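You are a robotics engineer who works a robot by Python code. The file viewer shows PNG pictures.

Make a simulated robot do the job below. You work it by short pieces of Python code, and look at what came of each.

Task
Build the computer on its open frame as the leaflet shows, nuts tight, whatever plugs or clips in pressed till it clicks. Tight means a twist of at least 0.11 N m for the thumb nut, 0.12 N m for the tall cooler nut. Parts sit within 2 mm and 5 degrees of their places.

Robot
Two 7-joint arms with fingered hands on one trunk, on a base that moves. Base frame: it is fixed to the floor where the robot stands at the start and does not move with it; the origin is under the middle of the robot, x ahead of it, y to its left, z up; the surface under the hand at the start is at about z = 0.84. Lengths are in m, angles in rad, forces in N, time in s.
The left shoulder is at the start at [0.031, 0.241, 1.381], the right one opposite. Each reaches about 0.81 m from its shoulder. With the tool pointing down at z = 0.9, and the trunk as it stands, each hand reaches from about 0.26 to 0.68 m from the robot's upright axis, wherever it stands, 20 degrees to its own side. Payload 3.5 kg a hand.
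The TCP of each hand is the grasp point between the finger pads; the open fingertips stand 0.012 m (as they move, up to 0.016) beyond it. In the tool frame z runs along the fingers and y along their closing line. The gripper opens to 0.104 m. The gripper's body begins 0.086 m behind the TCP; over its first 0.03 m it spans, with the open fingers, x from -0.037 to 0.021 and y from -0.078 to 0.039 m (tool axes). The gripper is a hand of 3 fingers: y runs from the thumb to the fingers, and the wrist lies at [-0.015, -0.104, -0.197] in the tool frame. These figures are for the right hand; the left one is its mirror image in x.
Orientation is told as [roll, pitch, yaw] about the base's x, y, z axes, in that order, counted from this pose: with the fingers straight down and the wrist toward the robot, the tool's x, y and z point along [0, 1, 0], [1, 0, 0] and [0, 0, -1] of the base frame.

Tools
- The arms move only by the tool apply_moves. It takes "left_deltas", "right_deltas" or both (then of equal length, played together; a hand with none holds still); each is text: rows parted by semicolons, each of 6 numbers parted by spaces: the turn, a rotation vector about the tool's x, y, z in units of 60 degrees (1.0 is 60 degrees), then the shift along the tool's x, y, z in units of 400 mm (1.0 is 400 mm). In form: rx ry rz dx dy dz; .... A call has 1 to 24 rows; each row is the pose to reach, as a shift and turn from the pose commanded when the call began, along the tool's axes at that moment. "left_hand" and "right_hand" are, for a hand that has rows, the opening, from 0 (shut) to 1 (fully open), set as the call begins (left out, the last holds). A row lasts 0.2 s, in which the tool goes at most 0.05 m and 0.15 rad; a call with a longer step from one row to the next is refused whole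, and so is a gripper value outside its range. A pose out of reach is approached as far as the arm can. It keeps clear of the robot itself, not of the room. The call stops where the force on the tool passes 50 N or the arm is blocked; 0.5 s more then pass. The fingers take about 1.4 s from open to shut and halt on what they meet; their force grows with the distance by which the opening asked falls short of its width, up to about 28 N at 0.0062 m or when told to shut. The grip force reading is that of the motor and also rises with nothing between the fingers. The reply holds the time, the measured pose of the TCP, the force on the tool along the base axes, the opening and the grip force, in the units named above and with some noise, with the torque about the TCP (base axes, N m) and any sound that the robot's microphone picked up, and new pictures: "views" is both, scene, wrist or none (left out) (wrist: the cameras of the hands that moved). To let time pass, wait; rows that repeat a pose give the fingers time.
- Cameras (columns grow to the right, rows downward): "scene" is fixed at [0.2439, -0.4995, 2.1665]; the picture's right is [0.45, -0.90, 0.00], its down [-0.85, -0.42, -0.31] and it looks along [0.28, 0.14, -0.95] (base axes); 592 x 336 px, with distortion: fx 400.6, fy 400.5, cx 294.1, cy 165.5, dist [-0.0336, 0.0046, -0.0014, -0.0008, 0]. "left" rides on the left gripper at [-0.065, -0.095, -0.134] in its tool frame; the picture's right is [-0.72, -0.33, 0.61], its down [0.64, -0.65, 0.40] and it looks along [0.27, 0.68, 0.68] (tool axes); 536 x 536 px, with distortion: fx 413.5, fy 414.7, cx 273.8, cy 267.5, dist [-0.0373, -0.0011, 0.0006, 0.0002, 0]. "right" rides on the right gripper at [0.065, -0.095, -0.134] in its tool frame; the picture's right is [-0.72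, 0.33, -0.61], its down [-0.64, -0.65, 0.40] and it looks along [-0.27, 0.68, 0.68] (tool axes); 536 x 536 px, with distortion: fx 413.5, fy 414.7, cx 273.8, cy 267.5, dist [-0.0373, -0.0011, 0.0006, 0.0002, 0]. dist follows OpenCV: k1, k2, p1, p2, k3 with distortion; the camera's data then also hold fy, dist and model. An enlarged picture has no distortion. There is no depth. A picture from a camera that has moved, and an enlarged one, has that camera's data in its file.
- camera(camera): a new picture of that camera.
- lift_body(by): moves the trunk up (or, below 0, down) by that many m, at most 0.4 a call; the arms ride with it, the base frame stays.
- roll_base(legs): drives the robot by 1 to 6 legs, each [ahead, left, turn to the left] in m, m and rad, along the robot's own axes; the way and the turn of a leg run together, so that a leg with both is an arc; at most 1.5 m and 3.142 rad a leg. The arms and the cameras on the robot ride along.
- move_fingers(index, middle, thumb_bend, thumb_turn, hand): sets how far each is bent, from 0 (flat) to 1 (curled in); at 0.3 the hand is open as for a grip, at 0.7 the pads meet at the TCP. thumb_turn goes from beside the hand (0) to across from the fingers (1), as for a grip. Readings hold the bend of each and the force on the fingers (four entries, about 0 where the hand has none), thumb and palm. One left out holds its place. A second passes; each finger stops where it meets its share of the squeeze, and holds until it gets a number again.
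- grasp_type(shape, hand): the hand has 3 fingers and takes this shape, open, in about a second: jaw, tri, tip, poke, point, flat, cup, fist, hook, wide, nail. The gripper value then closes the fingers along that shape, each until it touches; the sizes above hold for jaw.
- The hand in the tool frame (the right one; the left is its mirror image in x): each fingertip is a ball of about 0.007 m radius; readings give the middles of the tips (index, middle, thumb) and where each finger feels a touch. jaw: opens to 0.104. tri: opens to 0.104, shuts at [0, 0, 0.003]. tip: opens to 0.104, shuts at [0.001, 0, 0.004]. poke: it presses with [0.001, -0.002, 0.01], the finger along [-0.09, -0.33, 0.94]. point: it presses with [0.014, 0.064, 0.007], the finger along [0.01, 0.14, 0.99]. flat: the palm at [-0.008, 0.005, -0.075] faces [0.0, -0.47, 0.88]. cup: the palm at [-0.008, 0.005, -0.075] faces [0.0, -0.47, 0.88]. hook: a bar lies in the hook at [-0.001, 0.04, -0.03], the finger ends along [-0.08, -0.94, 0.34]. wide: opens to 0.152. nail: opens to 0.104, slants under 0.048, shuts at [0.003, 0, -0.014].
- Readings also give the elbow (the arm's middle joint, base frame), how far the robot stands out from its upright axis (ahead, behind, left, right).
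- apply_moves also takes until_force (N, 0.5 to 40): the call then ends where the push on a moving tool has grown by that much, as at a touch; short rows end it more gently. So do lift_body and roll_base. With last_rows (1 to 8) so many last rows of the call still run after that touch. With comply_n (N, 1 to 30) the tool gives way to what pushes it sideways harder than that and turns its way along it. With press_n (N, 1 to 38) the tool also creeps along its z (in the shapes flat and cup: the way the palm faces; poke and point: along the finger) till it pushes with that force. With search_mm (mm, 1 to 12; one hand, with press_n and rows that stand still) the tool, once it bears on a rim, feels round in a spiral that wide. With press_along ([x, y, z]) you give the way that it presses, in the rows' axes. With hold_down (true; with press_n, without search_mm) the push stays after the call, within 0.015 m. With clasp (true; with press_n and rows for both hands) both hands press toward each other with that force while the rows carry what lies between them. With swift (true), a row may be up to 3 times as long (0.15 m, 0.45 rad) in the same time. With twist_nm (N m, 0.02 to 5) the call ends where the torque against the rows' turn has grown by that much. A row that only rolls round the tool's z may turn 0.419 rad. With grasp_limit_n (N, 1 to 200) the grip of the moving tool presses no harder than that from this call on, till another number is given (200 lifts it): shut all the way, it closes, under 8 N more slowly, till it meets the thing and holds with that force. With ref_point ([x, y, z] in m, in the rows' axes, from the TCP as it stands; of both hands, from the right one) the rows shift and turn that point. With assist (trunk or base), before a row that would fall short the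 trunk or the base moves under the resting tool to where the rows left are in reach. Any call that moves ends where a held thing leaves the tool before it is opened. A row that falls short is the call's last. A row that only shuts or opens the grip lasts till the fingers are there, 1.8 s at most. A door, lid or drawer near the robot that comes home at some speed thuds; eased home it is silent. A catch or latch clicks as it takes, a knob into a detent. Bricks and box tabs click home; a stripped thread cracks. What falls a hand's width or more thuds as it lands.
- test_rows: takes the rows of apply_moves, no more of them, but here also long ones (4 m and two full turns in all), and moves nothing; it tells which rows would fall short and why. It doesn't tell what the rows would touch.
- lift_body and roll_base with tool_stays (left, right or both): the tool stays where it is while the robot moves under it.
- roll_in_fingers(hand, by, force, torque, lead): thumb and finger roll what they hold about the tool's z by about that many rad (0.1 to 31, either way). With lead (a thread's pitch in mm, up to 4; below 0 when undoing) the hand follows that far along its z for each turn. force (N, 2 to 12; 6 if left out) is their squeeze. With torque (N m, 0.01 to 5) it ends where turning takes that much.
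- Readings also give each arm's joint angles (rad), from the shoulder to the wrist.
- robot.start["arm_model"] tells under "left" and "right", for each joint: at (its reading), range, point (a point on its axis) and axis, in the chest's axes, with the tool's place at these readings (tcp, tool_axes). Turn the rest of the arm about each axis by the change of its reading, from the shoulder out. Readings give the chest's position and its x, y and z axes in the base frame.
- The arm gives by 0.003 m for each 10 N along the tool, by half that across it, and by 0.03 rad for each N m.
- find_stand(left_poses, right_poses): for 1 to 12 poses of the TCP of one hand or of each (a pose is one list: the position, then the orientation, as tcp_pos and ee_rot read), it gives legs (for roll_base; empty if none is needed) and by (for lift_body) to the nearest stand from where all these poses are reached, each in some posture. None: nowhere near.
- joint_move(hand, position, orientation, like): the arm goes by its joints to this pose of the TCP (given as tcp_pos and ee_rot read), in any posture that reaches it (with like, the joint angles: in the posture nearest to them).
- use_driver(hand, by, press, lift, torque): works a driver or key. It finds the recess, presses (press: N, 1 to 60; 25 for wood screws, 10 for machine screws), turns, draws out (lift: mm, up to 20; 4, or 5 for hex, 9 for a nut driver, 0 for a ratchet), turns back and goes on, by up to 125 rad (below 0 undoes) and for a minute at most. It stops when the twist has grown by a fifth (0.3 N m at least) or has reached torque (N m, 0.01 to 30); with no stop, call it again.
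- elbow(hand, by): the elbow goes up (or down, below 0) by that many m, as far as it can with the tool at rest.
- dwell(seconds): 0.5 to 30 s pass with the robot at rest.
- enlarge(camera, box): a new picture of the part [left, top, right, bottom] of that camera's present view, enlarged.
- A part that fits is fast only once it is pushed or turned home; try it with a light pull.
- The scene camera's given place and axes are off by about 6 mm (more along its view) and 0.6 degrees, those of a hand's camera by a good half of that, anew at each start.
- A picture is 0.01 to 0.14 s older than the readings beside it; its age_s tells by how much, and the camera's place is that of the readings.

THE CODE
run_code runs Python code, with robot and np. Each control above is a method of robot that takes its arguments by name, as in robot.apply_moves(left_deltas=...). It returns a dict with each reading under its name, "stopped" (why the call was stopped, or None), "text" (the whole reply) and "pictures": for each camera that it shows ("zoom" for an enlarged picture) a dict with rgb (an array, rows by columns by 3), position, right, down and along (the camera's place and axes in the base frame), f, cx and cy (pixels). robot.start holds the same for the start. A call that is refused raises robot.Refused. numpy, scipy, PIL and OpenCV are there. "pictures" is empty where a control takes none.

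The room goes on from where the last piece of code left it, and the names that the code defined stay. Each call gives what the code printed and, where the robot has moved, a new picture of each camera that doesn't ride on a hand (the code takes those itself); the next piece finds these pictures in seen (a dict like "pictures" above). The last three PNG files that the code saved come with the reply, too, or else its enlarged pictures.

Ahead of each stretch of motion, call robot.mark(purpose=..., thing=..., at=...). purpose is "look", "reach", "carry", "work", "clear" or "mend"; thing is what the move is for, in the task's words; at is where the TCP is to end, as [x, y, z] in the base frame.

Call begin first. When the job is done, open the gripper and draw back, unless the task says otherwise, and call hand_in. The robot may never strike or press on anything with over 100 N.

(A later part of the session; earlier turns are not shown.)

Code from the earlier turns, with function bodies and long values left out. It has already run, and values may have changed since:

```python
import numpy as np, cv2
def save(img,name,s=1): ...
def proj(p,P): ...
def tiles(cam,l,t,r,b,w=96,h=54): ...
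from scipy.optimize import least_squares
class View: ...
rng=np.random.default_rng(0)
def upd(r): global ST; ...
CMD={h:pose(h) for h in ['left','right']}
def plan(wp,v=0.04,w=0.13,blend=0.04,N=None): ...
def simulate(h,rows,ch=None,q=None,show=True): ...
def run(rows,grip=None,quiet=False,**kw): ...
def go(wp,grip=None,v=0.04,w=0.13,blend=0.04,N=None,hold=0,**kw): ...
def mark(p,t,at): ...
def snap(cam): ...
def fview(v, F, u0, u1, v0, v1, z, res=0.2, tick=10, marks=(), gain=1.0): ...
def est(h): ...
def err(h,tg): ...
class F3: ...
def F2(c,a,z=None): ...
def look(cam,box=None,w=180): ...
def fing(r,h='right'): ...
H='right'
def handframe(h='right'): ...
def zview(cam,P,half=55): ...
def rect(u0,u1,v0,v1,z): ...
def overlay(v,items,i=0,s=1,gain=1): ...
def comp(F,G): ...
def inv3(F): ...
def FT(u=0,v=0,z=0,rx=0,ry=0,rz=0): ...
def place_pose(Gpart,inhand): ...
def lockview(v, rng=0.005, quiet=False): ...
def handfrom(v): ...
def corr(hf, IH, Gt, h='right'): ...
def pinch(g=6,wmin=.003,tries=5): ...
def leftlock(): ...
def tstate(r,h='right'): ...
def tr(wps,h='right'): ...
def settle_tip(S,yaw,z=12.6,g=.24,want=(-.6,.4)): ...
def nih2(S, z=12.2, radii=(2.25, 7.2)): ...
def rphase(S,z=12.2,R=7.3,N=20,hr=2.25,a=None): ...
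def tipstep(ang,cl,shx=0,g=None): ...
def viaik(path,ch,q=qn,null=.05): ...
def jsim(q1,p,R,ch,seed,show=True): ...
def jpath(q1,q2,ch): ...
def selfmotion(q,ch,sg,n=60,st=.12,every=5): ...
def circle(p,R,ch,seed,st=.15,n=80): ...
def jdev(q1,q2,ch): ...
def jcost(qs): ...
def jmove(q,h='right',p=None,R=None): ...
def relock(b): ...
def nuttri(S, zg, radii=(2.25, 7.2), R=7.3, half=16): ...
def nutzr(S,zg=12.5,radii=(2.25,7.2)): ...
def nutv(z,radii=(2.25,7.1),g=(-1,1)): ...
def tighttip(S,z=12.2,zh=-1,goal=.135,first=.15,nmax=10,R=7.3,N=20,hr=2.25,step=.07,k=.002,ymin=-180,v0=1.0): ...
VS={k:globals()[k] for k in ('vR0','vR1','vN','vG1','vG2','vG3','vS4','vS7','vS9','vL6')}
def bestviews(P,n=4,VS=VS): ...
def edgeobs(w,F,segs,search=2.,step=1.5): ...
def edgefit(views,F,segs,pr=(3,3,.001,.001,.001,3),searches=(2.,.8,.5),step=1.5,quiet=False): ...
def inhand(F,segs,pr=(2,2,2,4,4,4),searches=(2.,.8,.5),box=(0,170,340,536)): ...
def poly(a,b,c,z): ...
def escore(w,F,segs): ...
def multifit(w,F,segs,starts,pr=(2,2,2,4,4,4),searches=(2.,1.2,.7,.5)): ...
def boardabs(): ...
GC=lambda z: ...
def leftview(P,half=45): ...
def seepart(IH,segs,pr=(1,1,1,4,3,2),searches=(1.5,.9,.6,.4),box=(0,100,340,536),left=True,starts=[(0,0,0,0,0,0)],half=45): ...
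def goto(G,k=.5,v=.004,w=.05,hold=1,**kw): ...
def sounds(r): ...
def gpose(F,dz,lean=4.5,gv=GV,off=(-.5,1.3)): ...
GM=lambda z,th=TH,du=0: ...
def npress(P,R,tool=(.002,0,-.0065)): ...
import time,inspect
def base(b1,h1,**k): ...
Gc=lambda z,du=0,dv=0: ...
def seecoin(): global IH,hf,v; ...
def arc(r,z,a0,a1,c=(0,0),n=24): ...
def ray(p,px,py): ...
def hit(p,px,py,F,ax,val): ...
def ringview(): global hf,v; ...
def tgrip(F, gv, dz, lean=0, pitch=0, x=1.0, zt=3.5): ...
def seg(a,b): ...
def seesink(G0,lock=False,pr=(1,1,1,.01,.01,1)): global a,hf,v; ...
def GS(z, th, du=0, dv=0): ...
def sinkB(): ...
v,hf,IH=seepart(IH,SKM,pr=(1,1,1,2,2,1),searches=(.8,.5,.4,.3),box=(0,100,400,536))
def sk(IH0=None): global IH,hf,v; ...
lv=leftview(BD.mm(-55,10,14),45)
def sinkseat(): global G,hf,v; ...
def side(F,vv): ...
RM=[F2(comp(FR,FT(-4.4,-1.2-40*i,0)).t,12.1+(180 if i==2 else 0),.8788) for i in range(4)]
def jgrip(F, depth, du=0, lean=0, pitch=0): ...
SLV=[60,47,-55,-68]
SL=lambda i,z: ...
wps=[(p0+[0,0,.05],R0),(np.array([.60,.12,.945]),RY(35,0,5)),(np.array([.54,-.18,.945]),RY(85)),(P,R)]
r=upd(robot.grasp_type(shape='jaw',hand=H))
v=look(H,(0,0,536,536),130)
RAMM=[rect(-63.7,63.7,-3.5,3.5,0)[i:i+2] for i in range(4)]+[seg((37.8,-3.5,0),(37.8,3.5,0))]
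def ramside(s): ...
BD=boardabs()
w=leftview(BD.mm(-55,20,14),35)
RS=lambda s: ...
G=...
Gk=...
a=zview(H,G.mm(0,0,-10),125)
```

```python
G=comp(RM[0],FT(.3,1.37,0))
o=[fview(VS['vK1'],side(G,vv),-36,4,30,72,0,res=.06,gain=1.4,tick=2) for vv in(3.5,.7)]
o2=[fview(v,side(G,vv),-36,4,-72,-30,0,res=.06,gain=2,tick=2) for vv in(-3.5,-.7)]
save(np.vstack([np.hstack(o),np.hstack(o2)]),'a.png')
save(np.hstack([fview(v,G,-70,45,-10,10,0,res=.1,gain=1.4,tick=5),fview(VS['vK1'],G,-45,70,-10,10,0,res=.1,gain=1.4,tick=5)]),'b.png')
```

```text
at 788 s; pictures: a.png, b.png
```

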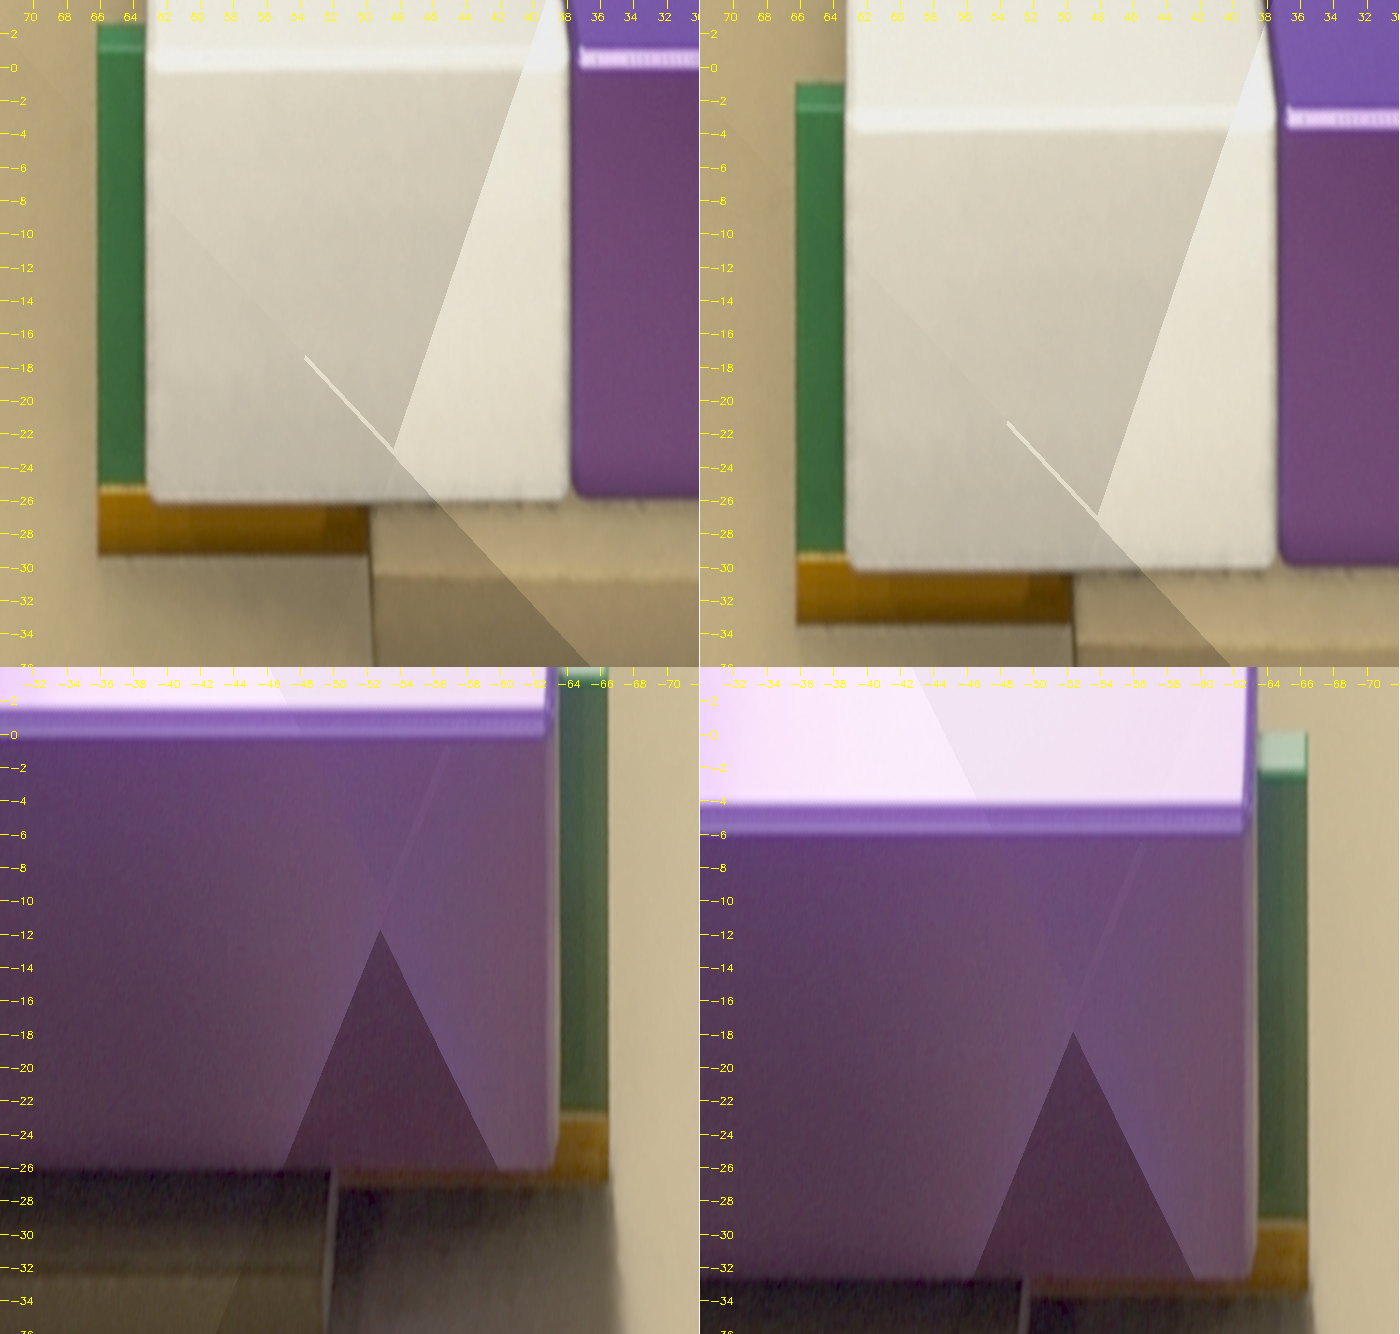

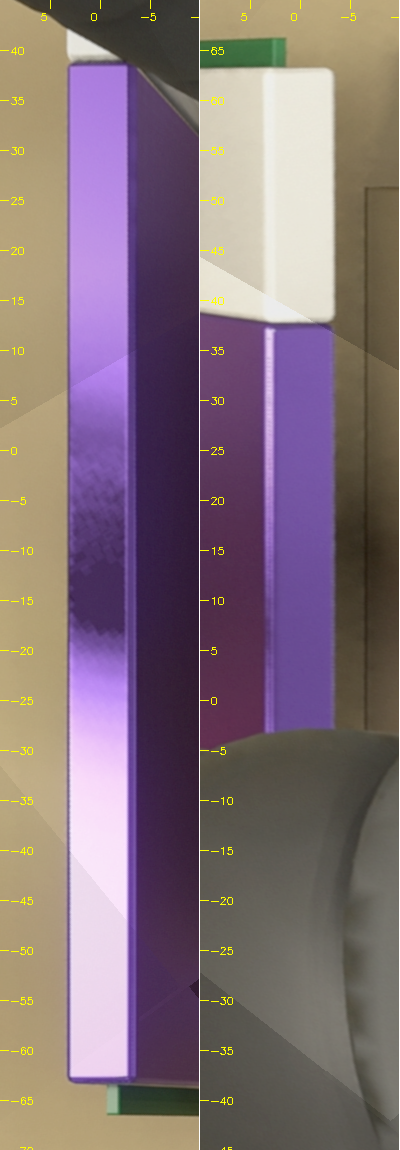

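```python
def RS(s,pcb=True):
    L=[seg((-62.5,-s*3.25,0),(62.5,-s*3.25,0)),seg((-62.5,s*3.5,-.1),(62.5,s*3.5,-.1)),seg((38.3,-3,0),(38.3,3,0)),seg((-62.5,s*3.5,-26.1),(62.5,s*3.5,-26.1)),seg((38.3,s*3.5,-1),(38.3,s*3.5,-25))]
    for e in(-1,1): L+=[seg((e*63.5,-3,0),(e*63.5,3,0)),seg((e*63.6,s*3.3,-1),(e*63.6,s*3.3,-25)),seg((e*66.67,s*.7,-2.3),(e*66.67,s*.7,-33.4))]
    return L+([seg((-66.67,s*.7,-33.4),(66.67,s*.7,-33.4))] if pcb else [])
G=multifit([v],comp(RM[0],FT(.6,1.37,0)),RS(-1,0),[(0,0,0,0,0,0)],(1,1,.3,.01,.01,.5),(.8,.5,.3));print(G,comp(inv3(RM[0]),G))
dF=comp(inv3(RM[0]),G);RM=[F2(F.t+(G.t-RM[0].t),F.a) for F in RM[:1]]+[F2(F.t+(G.t-RM[0].t),F.a) for F in RM[1:]]
e=est(H)[0]-CMD[H][0];P,R=jgrip(RM[0],-12);P=P-.5*e
r=go({H:[(P,R)]},grip={H:.18},N=7,hold=1);fing(r);err(H,CMD[H])
def seeram(G0,pr=(1,1,.5,.01,.01,.5),s=-1,pcb=False,st=[(du,dv,0,0,0,0) for du in(-1,0,1) for dv in(-1,0,1)]):
    global v,hf,a
    v=look(H,(0,100,400,536),110);hf=handframe()
    G=multifit([v],G0,RS(s,pcb),st,pr,(.9,.6,.4,.3));print(G,'\n hand in stick frame',comp(inv3(G),hf))
    a=zview(H,G.mm(-10*(-s),0,-10),160);save(overlay(a,[(G,RS(s,pcb))],s=2,gain=1.6),'a.png');return G
G=seeram(RM[0])
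```

```text
scores [221]
F3 t=[ 440.17 -355.69  878.88] rpy=[ 0.   -0.   12.12] F3 t=[0.51 1.32 0.08] rpy=[ 0.   -0.    0.02]
t 789.8 stopped None {}
  right [ 0.4417 -0.3555  0.8951] [ -0.2   0.6 102.2] F [-0.2, 0.1, 0.2] T [0.01, -0.02, 0.03] w 0.0193 g 0.1 el [0.2464, -0.3136, 1.1676]
    [0.66, 0.64, 0.63, 1.0] [[0.0059, 0.0136, 0.0031], [-0.0108, 0.0146, 0.0028], [0.0002, -0.0156, 0.0018]] [0.0, 0.0, 0.0, 0.1, 0.0, 0.0] None
  err right [  2.6  -0.4   1.9 -10.3  -5.    3.4]
  scores [221, 220, 220, 218, 205, 178, 105, 104, 95]
F3 t=[ 439.77 -356.37  879.33] rpy=[-0.  -0.  12.1] 
 hand in stick frame F3 t=[ 1.14  0.52 16.53] rpy=[-0.15  0.64 90.2 ]
at 790 s; pictures: scene, a.png
```

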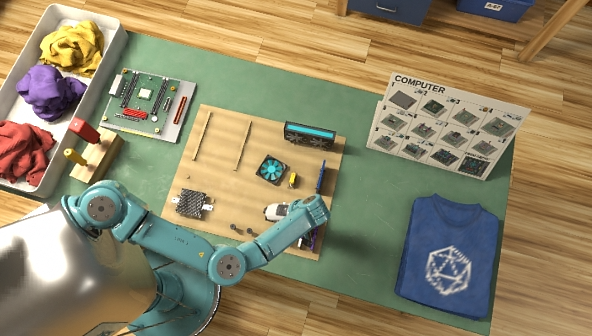

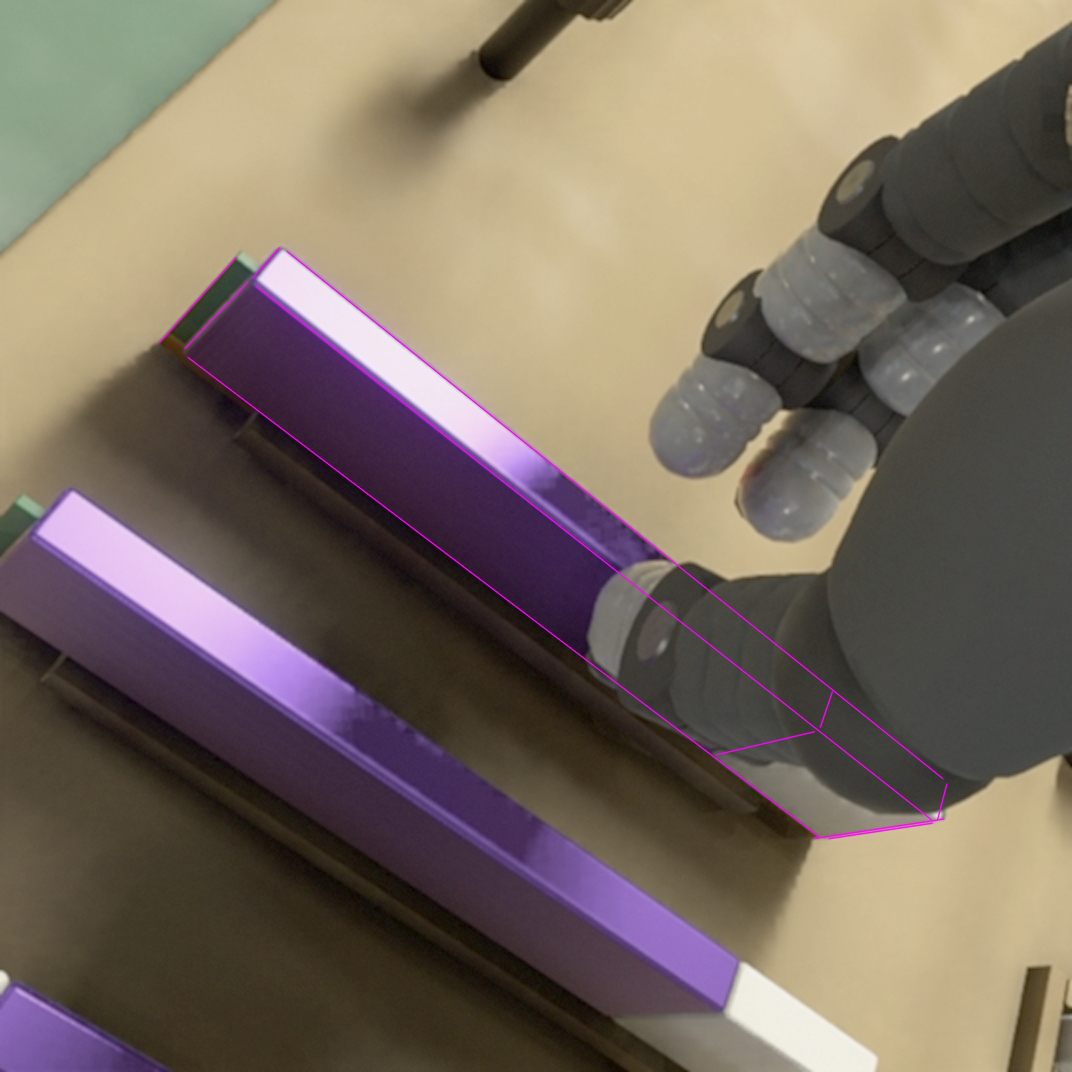

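```python
def ramgrip(G,depth,g=14):
    p,R=CMD[H];h_=comp(inv3(G),hf).t*1e3;sgn=1 if abs((hf.a-G.a-90+180)%360-180)<90 else -1
    d=G.R@(np.array([-.7*sgn,.6*sgn,3-depth])-h_)/1e3
    r=go({H:[(p+d*[1,1,.5],R),(p+d,R)]},v=.009,blend=.003,hold=1,quiet=True);tstate(r);print(comp(inv3(G),handframe()))
    r,ok=pinch(g,.001);print(ok);return r
r=ramgrip(G,6);G=seeram(G,pr=(1,1,.5,2,1,1),st=[(0,0,0,0,0,0),(0,.7,0,0,0,0),(0,-.7,0,0,0,0)])
```

```text
t 790.9 None yaw 102.2 T [0.0, 0.01, 0.03] F [-1.0, -1.0, -0.2] w 0.0199 [0.0, 0.0, 0.0, 0.0, 0.0, 0.0] [] {}
F3 t=[ 0.24  0.76 -3.27] rpy=[-0.09  0.53 90.18]
t 792.8 stopped None {}
  right [ 0.4402 -0.3561  0.8759] [ -0.1   0.7 102.4] F [-0.2, 0.4, -0.8] T [0.01, -0.01, 0.01] w 0.0036 g 13.8 el [0.2475, -0.3108, 1.1604]
    [0.7, 0.7, 0.68, 1.0] [[0.0056, 0.0055, 0.0031], [-0.0112, 0.007, 0.0038], [0.0002, -0.01, 0.002]] [7.3, 5.1, 0.0, 0.0, 12.0, 0.0] [[0.0063, 0.0022, 0.003], [-0.0109, 0.0018, 0.0044], [0.0001, -0.0052, 0.0018]]
True
  scores [188, 179, 131]
F3 t=[ 440.17 -355.91  879.1 ] rpy=[ 1.36 -1.44 11.19] 
 hand in stick frame F3 t=[-0.51  0.53 -2.79] rpy=[ 1.37  1.94 91.2 ]
at 793 s; pictures: scene, a.png
```

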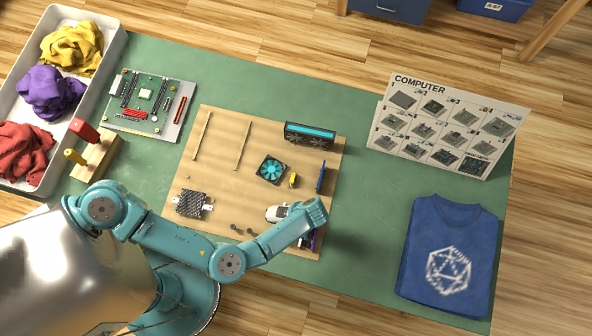

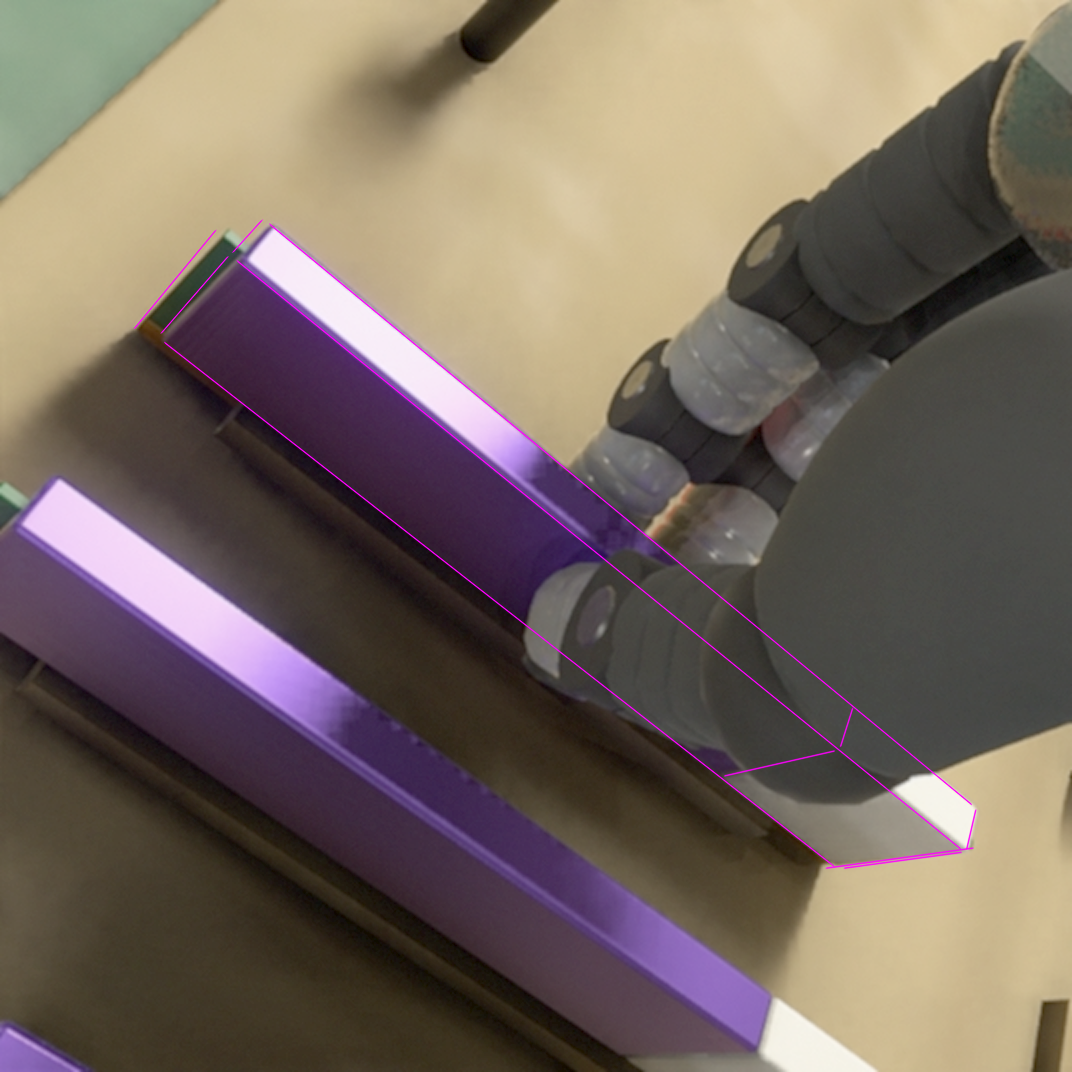

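```python
IH=comp(inv3(hf),F2(G.t,12.1));p0,R0=CMD[H]
P,R=place_pose(SL(0,58),IH);mark('carry','RAM stick',place_pose(SL(0,34),IH)[0])
wps=[(p0+[0,0,.055],R0),(np.array([.54,-.15,.95]),R0),(P+[-.003,-.05,.03],R),(P,R)]
rows=plan({H:wps},.04,.13,.04);q=simulate(H,rows[H]);tr(rows[H][:24])
```

```text
right rows 22 err 0.0001 margin 0.11 clear 0.076 ram row 0 elbow [0.4741 0.0487 1.1363] q [ 0.8   0.58 -0.28  0.87  1.14 -1.2  -1.  ]
every row is in reach
at 793 s; pictures: scene
```

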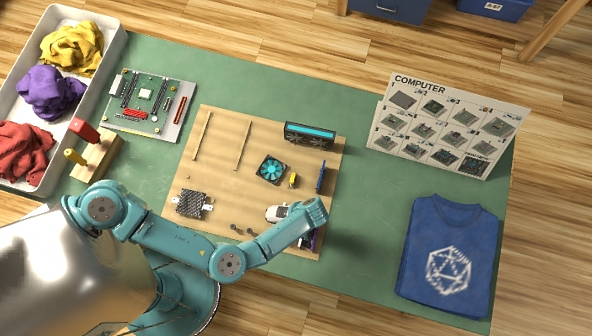

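```python
r=go({H:wps},v=.04,w=.13,blend=.04,hold=1);fing(r);print(sounds(r));err(H,CMD[H])
def SLM(i):
    c=SLV[i];return [rect(-42,-37.3,c-3.5,c+3.5,16),rect(97.3,102,c-3.5,c+3.5,16),seg((-37,c-1.8,6.6),(97,c-1.8,6.6)),seg((-37,c+1.8,6.6),(97,c+1.8,6.6))]
def leftspan(Ps,m=12):
    w=View('left',snap('left'));uv=proj(w.fixed()[0],np.array(Ps));l,t=uv.min(0)-m;r_,b=uv.max(0)+m
    return relock(View('left',tiles('left',l,t,r_,b,w=60,h=60)))
def jointfit(pairs,F,pr,searches=(1.2,.8,.5,.35),step=1.5):
    pr=np.array(pr,float);d=np.zeros(6)
    for sr in searches:
        G=comp(F,FT(*d));O=[o for w,segs in pairs for o in edgeobs(w,G,segs,sr,step)]
        X=np.array([o[0] for o in O]);UV=np.array([o[2] for o in O]);NN=np.array([o[3] for o in O]);SC=np.array([o[4] for o in O]);Wt=np.array([o[5] for o in O]);ids=np.array([id(o[1]) for o in O]);PP={id(o[1]):o[1] for o in O}
        def e(d):
            P=comp(F,FT(*d))(*(X.T/1e3));uv=np.zeros_like(UV)
            for i,p in PP.items(): uv[ids==i]=proj(p,P[ids==i])
            return ((uv-UV)*NN).sum(1)/SC
        def res(d):
            r_=e(d)/(sr*.15);return np.r_[Wt*r_/(1+r_**2)**.4*.5,d/pr]
        d=least_squares(res,d,x_scale=np.minimum(pr,1)).x
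    return comp(F,FT(*d))
def jmulti(pairs,F,starts,pr,searches=(1.2,.8,.5,.35)):
    R_=[]
    for s in starts:
        G=jointfit(pairs,comp(F,FT(*s)),pr,searches);R_.append((sum(escore(w,G,segs) for w,segs in pairs),G))
    R_.sort(key=lambda a:-a[0]);print('  scores',[round(a[0]) for a in R_]);return R_[0][1]
def ramB(i,starts=[(0,0,0,0,0,0)],G0=None,pr=(1,1,1,2,1,1)):
    global v,hf,IH,lv
    v=lockview(look(H,(0,0,536,536),130));hf=handfrom(v);G=G0 or comp(hf,IH)
    lv=leftspan([G.mm(u,0,z) for u in(-70,72) for z in(0,-50)])
    G=jmulti([(v,RS(-1)),(lv,RS(1))],G,starts,pr);IH=comp(inv3(hf),G);B=comp(inv3(BD),G);print('  in hand',IH,'\n  on board',B)
    print('  bottom ends',[np.round(B.mm(u,0,-33.4)*1e3-[0,SLV[i],0],1).tolist() for u in(-66.67,66.67)])
    o=[]
    for cam,w,s,hh in((H,v,-1,(60,60)),('left',lv,1,(22,22))):
        for u,h_ in zip((-62,62),hh):
            z=zview(cam,G.mm(u,0,-26),h_);z.pos0,z.R0,z.d=(w.pos0,w.R0,w.d);o.append(overlay(z,[(G,RS(s)),(BD,SLM(i))],gain=1.5))
    save(np.vstack([np.hstack(o[:2]),np.hstack(o[2:])]),'a.png');return G
BD=boardabs();leftlock()
G=ramB(0,[(0,0,0,rx,0,rz) for rx in(-2,0,2) for rz in(-2,-1,0,1)])
```

```text
t 797.8 stopped None {}
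  right [0.625  0.3534 0.9179] [ -0.3   0.8 102.9] F [-0.6, 0.0, -0.4] T [-0.03, 0.0, 0.02] w 0.0034 g 13.9 el [0.4737, 0.05, 1.1324]
    [0.7, 0.7, 0.67, 1.0] [[0.0051, 0.0067, 0.005], [-0.0108, 0.0057, 0.0036], [0.0002, -0.0103, 0.002]] [6.6, 5.4, 0.1, 0.0, 12.1, 0.0] [[0.0055, 0.002, 0.0043], [-0.0094, 0.0007, 0.003], [-0.0003, -0.0053, 0.0021]]
[]
  err right [ 1.6  1.  -0.5 -3.4 -3.9 -2. ]
  left says F3 t=[ 0.01  0.01 -0.58] rpy=[ 0.    0.08 -0.03] 14
 lock left n 14 / 14 med 0.046 board off [ 0.7 -0.4 -1.4] -0.02
 lock right n 12 / 12 med 0.025 board off [ 3.3 -0.2 -0.2] 0.01
  scores [307, 288, 257, 245, 230, 225, 223, 210, 209, 204, 203, 202]
  in hand F3 t=[-0.73  0.49  2.56] rpy=[ -0.79   0.29 -92.74] 
  on board F3 t=[27.13 61.13 57.59] rpy=[-1.66 -0.03 -2.54]
  bottom ends [[-39.5, 3.1, 24.2], [93.7, -2.8, 24.2]]
at 798 s; pictures: scene, a.png
```

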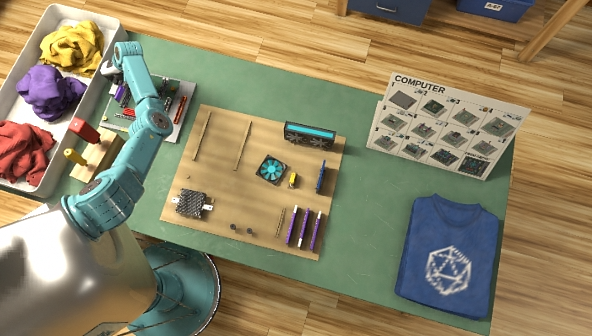

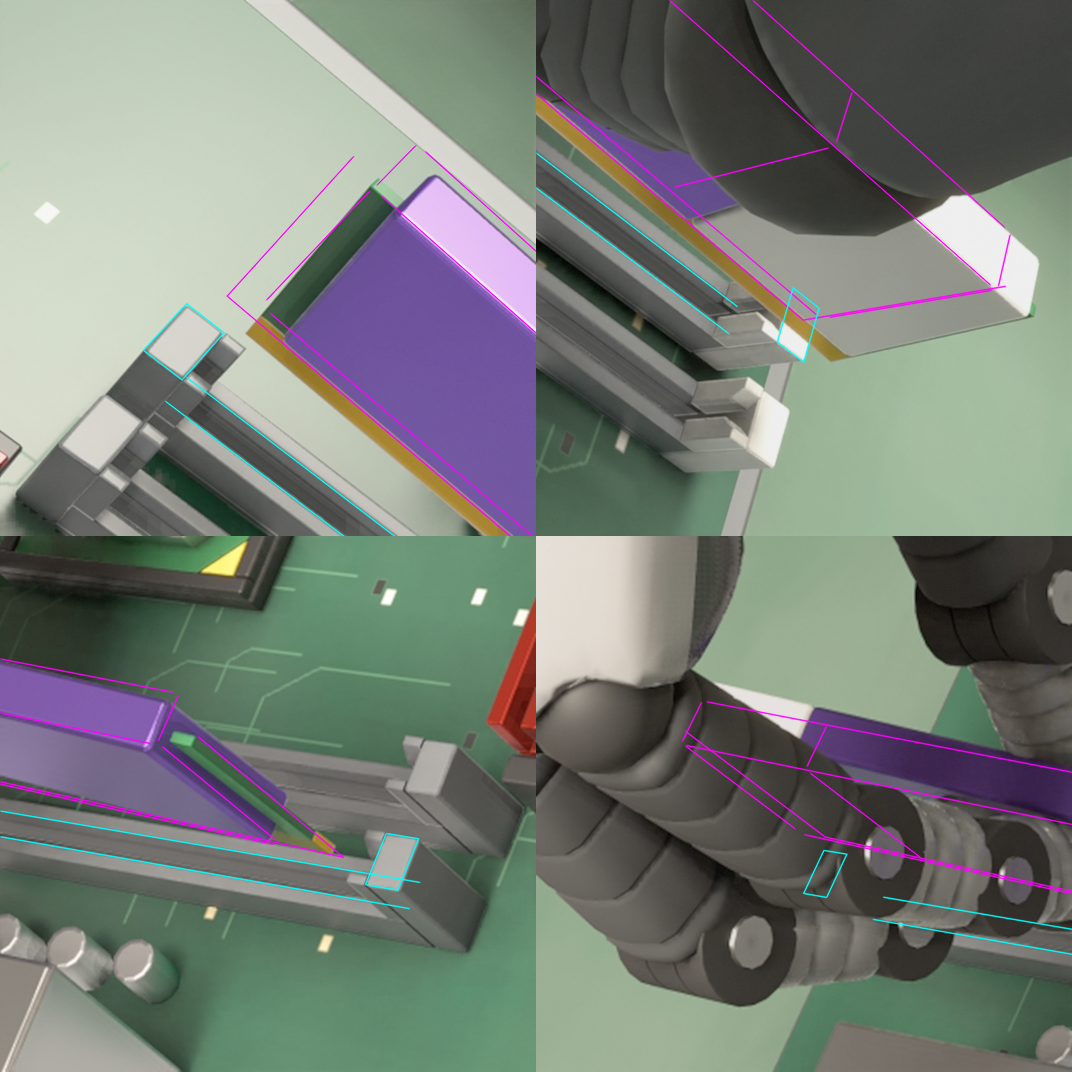

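```python
def rsearch(pairs,F,rng_,n=300,top=8,pr=(2,2,2,4,2,2)):
    t=time.time();S_=[np.zeros(6)]+[rng.uniform(-1,1,6)*np.array(rng_) for _ in range(n)];R_=[]
    for s in S_[:n]:
        try: G=jointfit(pairs,comp(F,FT(*s)),pr,(2.,1.),step=5);R_.append((sum(escore(w,G,segs) for w,segs in pairs),G))
        except Exception as ex: pass
    R_.sort(key=lambda a:-a[0]);R2=[]
    for _,G in R_[:top]:
        G=jointfit(pairs,G,pr,(1.,.6,.4,.3));R2.append((sum(escore(w,G,segs) for w,segs in pairs),G))
    R2.sort(key=lambda a:-a[0]);print('  search',[round(a[0]) for a in R2],'%.0fs'%(time.time()-t));return R2[0][1]
G=rsearch([(v,RS(-1)),(lv,RS(1))],comp(G,FT(2,-1,0)),(3,2.5,2.5,7,2,2),n=60)
G=ramB(0,G0=G)
```

```text
search [519, 516, 516, 514, 514, 438, 424, 423] 72s
 lock right n 12 / 12 med 0.025 board off [ 3.3 -0.2 -0.2] 0.01
  scores [510]
  in hand F3 t=[-1.68 -2.01  2.75] rpy=[ -2.89  -1.77 -93.89] 
  on board F3 t=[29.63 60.19 57.81] rpy=[-3.75 -2.11 -3.66]
  bottom ends [[-35.8, 2.2, 22.0], [97.2, -6.3, 27.0]]
at 798 s; pictures: a.png
```

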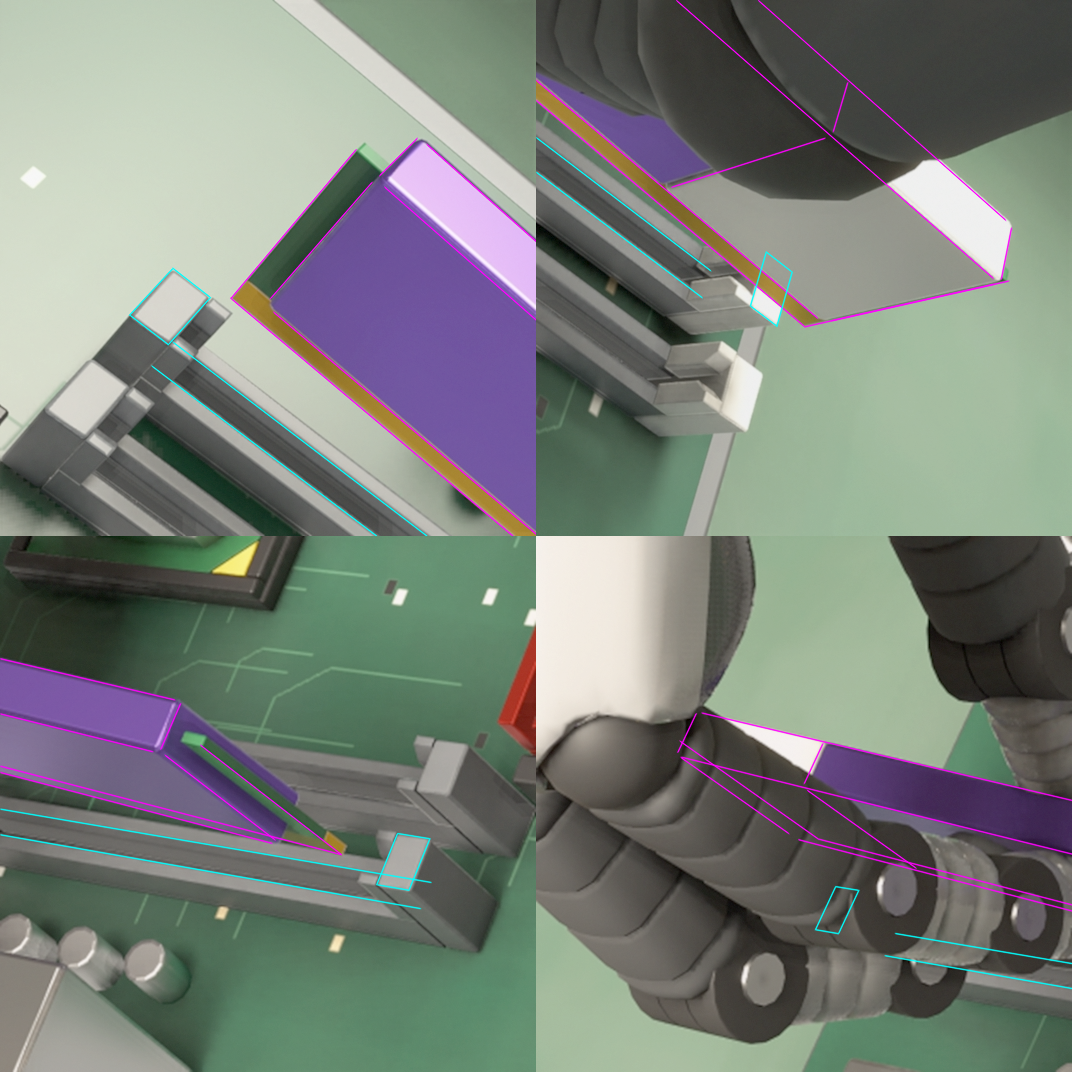

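```python
r=goto(SL(0,52),k=.4,v=.004,w=.025,hold=1);err(H,CMD[H]);G=ramB(0)
```

```text
lag [ 1.6  1.  -0.5]
  t 799.4 None yaw 106.9 T [0.0, 0.03, 0.02] F [-0.3, 0.9, -0.8] w 0.0034 [6.7, 5.4, 0.0, 0.1, 12.0, 0.1] [[4.5, 1.2, 4.2], [-9.7, 0.7, 3.2], [-0.8, -4.7, 2.0]] {}
  err right [ 0.9  0.9 -0.8 -8.7 -8.8  1.8]
 lock right n 9 / 9 med 0.039 board off [ 2.5 -0.7 -0.9] -0.09
  scores [507]
  in hand F3 t=[-1.77 -2.04  2.82] rpy=[ -2.8   -1.78 -93.9 ] 
  on board F3 t=[31.09 60.42 51.85] rpy=[-0.22 -0.19  0.24]
  bottom ends [[-35.5, 0.0, 18.2], [97.9, 0.6, 18.7]]
at 799 s; pictures: scene, a.png
```

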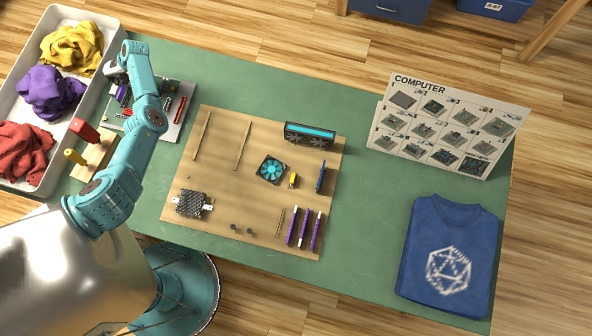

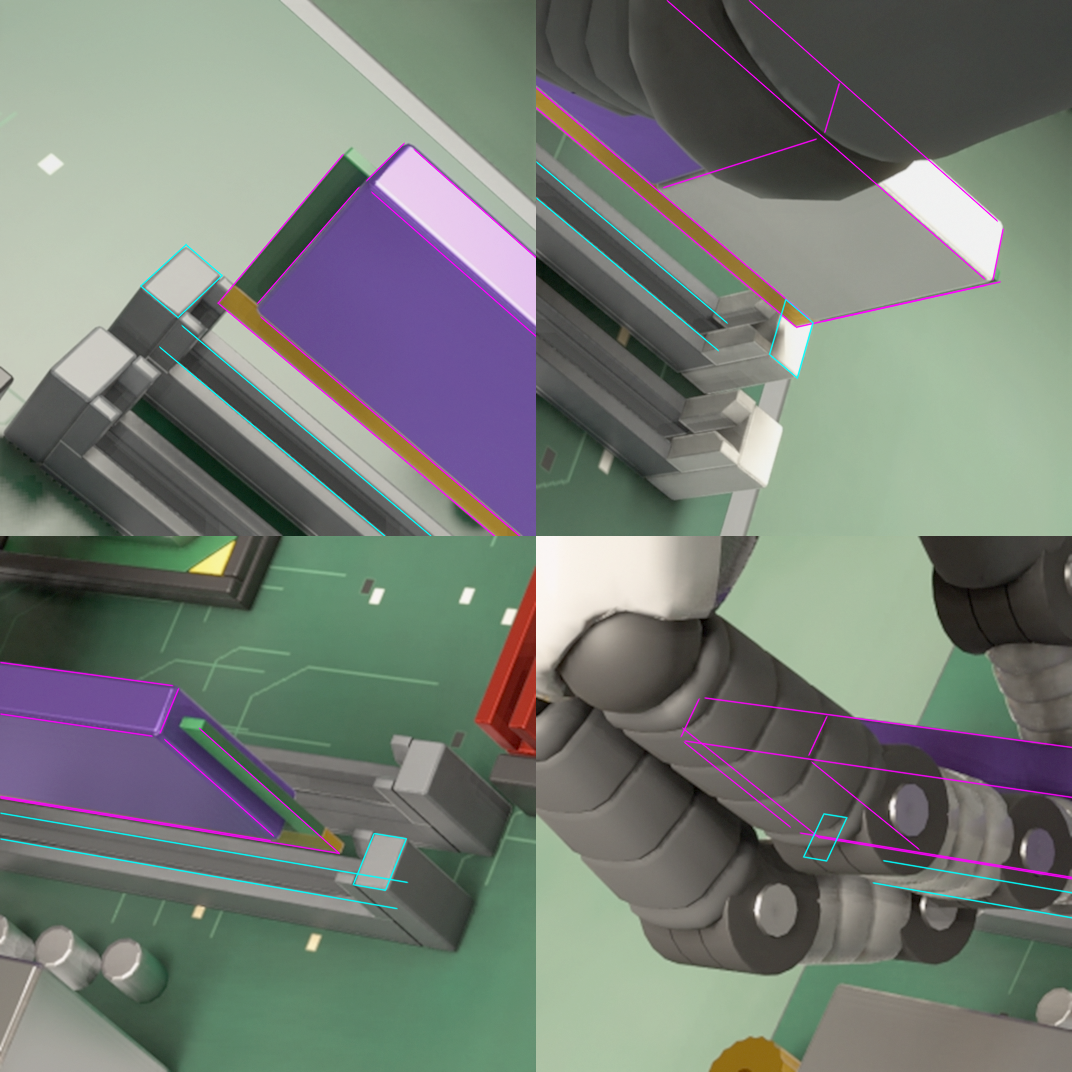

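```python
p,R=CMD[H];d=BD.R@np.array([-1.3,-.3,0])/1e3
r=run({H:[(p+d,R)]+[(p+d+[0,0,-.002*i],R) for i in (.5,1.5,2.5,3.5,3.5)]},until_force=2.5,quiet=True);tstate(r);print(sounds(r));G=ramB(0)
```

```text
t 800.8 None yaw 106.9 T [0.0, 0.08, -0.05] F [0.1, -0.4, 0.2] w 0.0022 [7.4, 4.9, 0.1, 0.1, 12.5, 0.1] [[6.4, 1.7, 3.8], [-10.0, 1.2, 3.0], [-1.1, -5.0, 3.1]] {}
[]
 lock right n 10 / 10 med 0.030 board off [ 3.1 -0.2 -0.6] -0.04
  scores [282]
  in hand F3 t=[-0.86 -1.62  2.63] rpy=[ -4.25  -1.47 -94.01] 
  on board F3 t=[29.18 60.5  44.93] rpy=[-1.75  0.15  0.08]
  bottom ends [[-37.6, -0.6, 11.7], [95.8, -0.4, 11.4]]
at 801 s; pictures: scene, a.png
```

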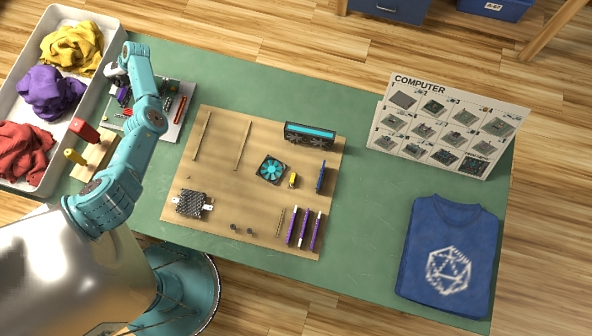

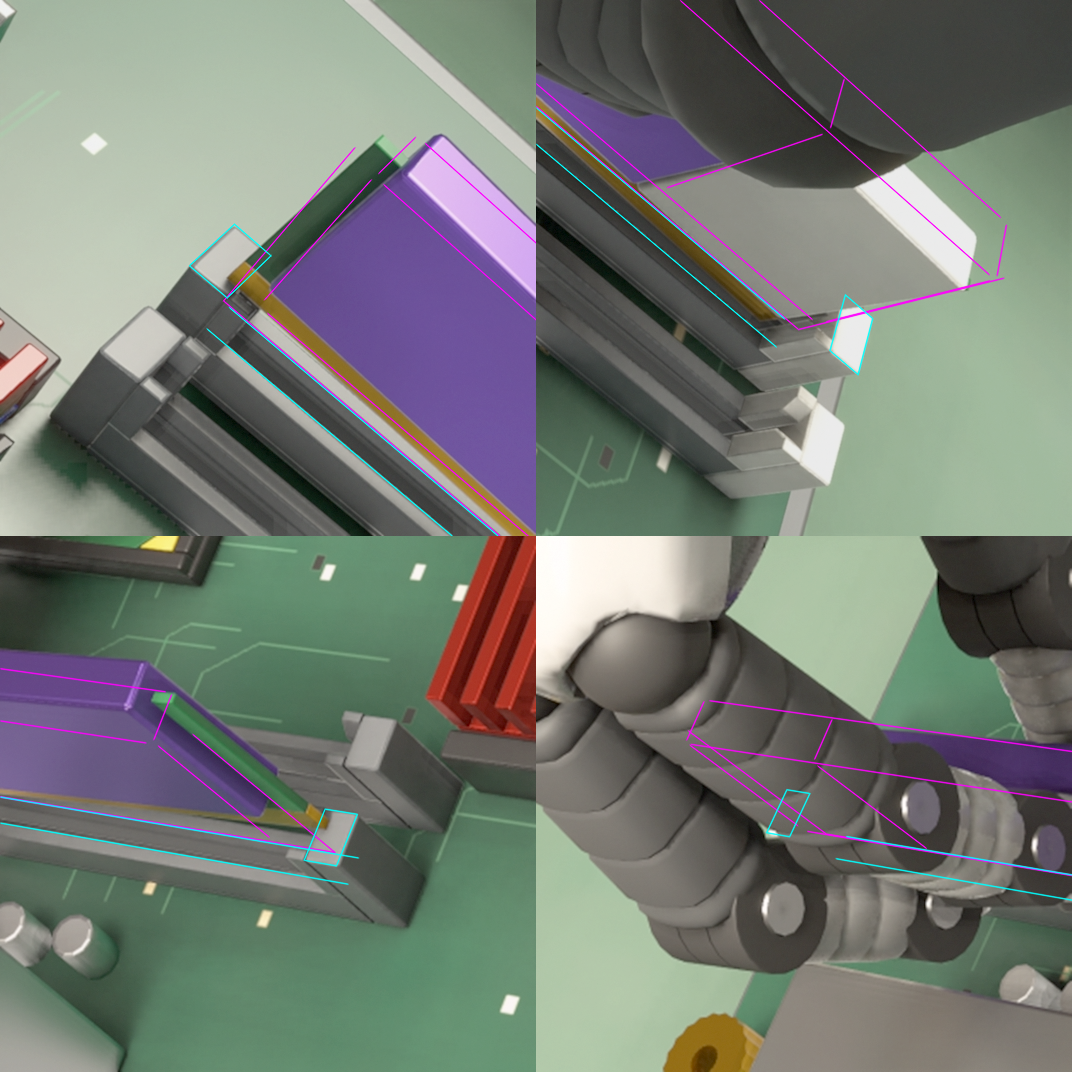

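```python
G=ramB(0,starts=[(du,0,0,rx,ry,0) for ry in(3,4.5) for rx in(0,2) for du in(0,.8)],pr=(1.5,1.5,1.5,3,2,1))
```

```text
lock right n 10 / 10 med 0.030 board off [ 3.1 -0.2 -0.6] -0.04
  scores [501, 493, 490, 471, 339, 332, 330, 320]
  in hand F3 t=[-1.8  -2.51  2.28] rpy=[ -2.72   2.82 -93.48] 
  on board F3 t=[30.12 59.64 44.51] rpy=[-0.2  4.4  0.8]
  bottom ends [[-38.9, -1.4, 16.3], [94.0, 0.4, 6.1]]
at 801 s; pictures: a.png
```

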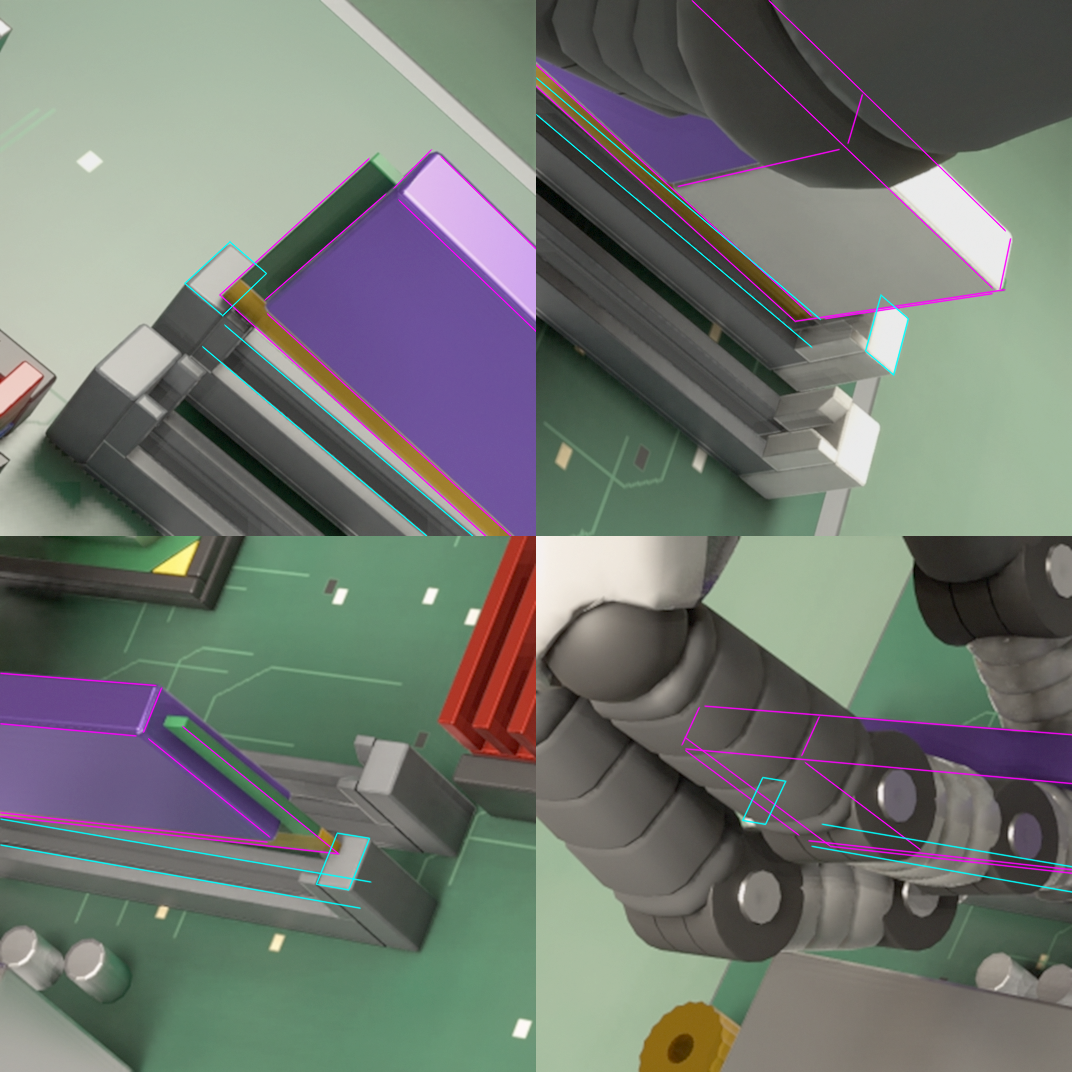

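```python
def RP(i,far_u,far_z,ry,dv=0,rx=0):
    # stick pose from its far bottom corner
    return comp(comp(BD,FT(far_u,SLV[i]+dv,far_z,rx=rx,ry=ry)),FT(-66.67,0,33.4))
mark('mend','RAM stick',place_pose(SL(0,34),IH)[0])
W=[corr(hf,IH,RP(0,96.5,6.4,4.4)),corr(hf,IH,RP(0,96.7,6.4,4.3)),corr(hf,IH,RP(0,96.7,6.4,3.5)),corr(hf,IH,RP(0,96.7,6.4,2.7))]
r=run({H:W+[W[-1]]},until_force=3,quiet=True);tstate(r);print(sounds(r));G=ramB(0,starts=[(0,0,0,0,ry,0) for ry in(0,1.5,-1)],pr=(1.5,1.5,1.5,3,2,1))
```

```text
t 802.4 stopped in row 5 (right hand): the force on the tool changed by as much as was asked; the commanded pose now lies on the row's line, as far along as the tool got yaw 106.3 T [-0.01, 0.04, -0.01] F [-0.2, -0.6, 0.0] w 0.0022 [7.3, 5.2, 0.1, 0.0, 12.8, 0.1] [[6.2, 1.5, 3.4], [-9.8, 1.4, 3.5], [-1.4, -4.7, 3.1]] {}
["stopped in row 5 (right hand): the force on the tool changed by as much as was asked; the commanded pose now lies on the row's line, as far along as the tool got"]
 lock right n 10 / 10 med 0.036 board off [ 1.4 -0.9 -0.8] -0.07
  scores [442, 440, 435]
  in hand F3 t=[-1.71 -3.    2.27] rpy=[ -4.27   3.68 -93.26] 
  on board F3 t=[32.36 60.26 44.61] rpy=[-1.54  4.3   0.51]
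  bottom ends [[-36.6, -1.2, 16.3], [96.3, -0.1, 6.3]]
at 802 s; pictures: scene, a.png
```

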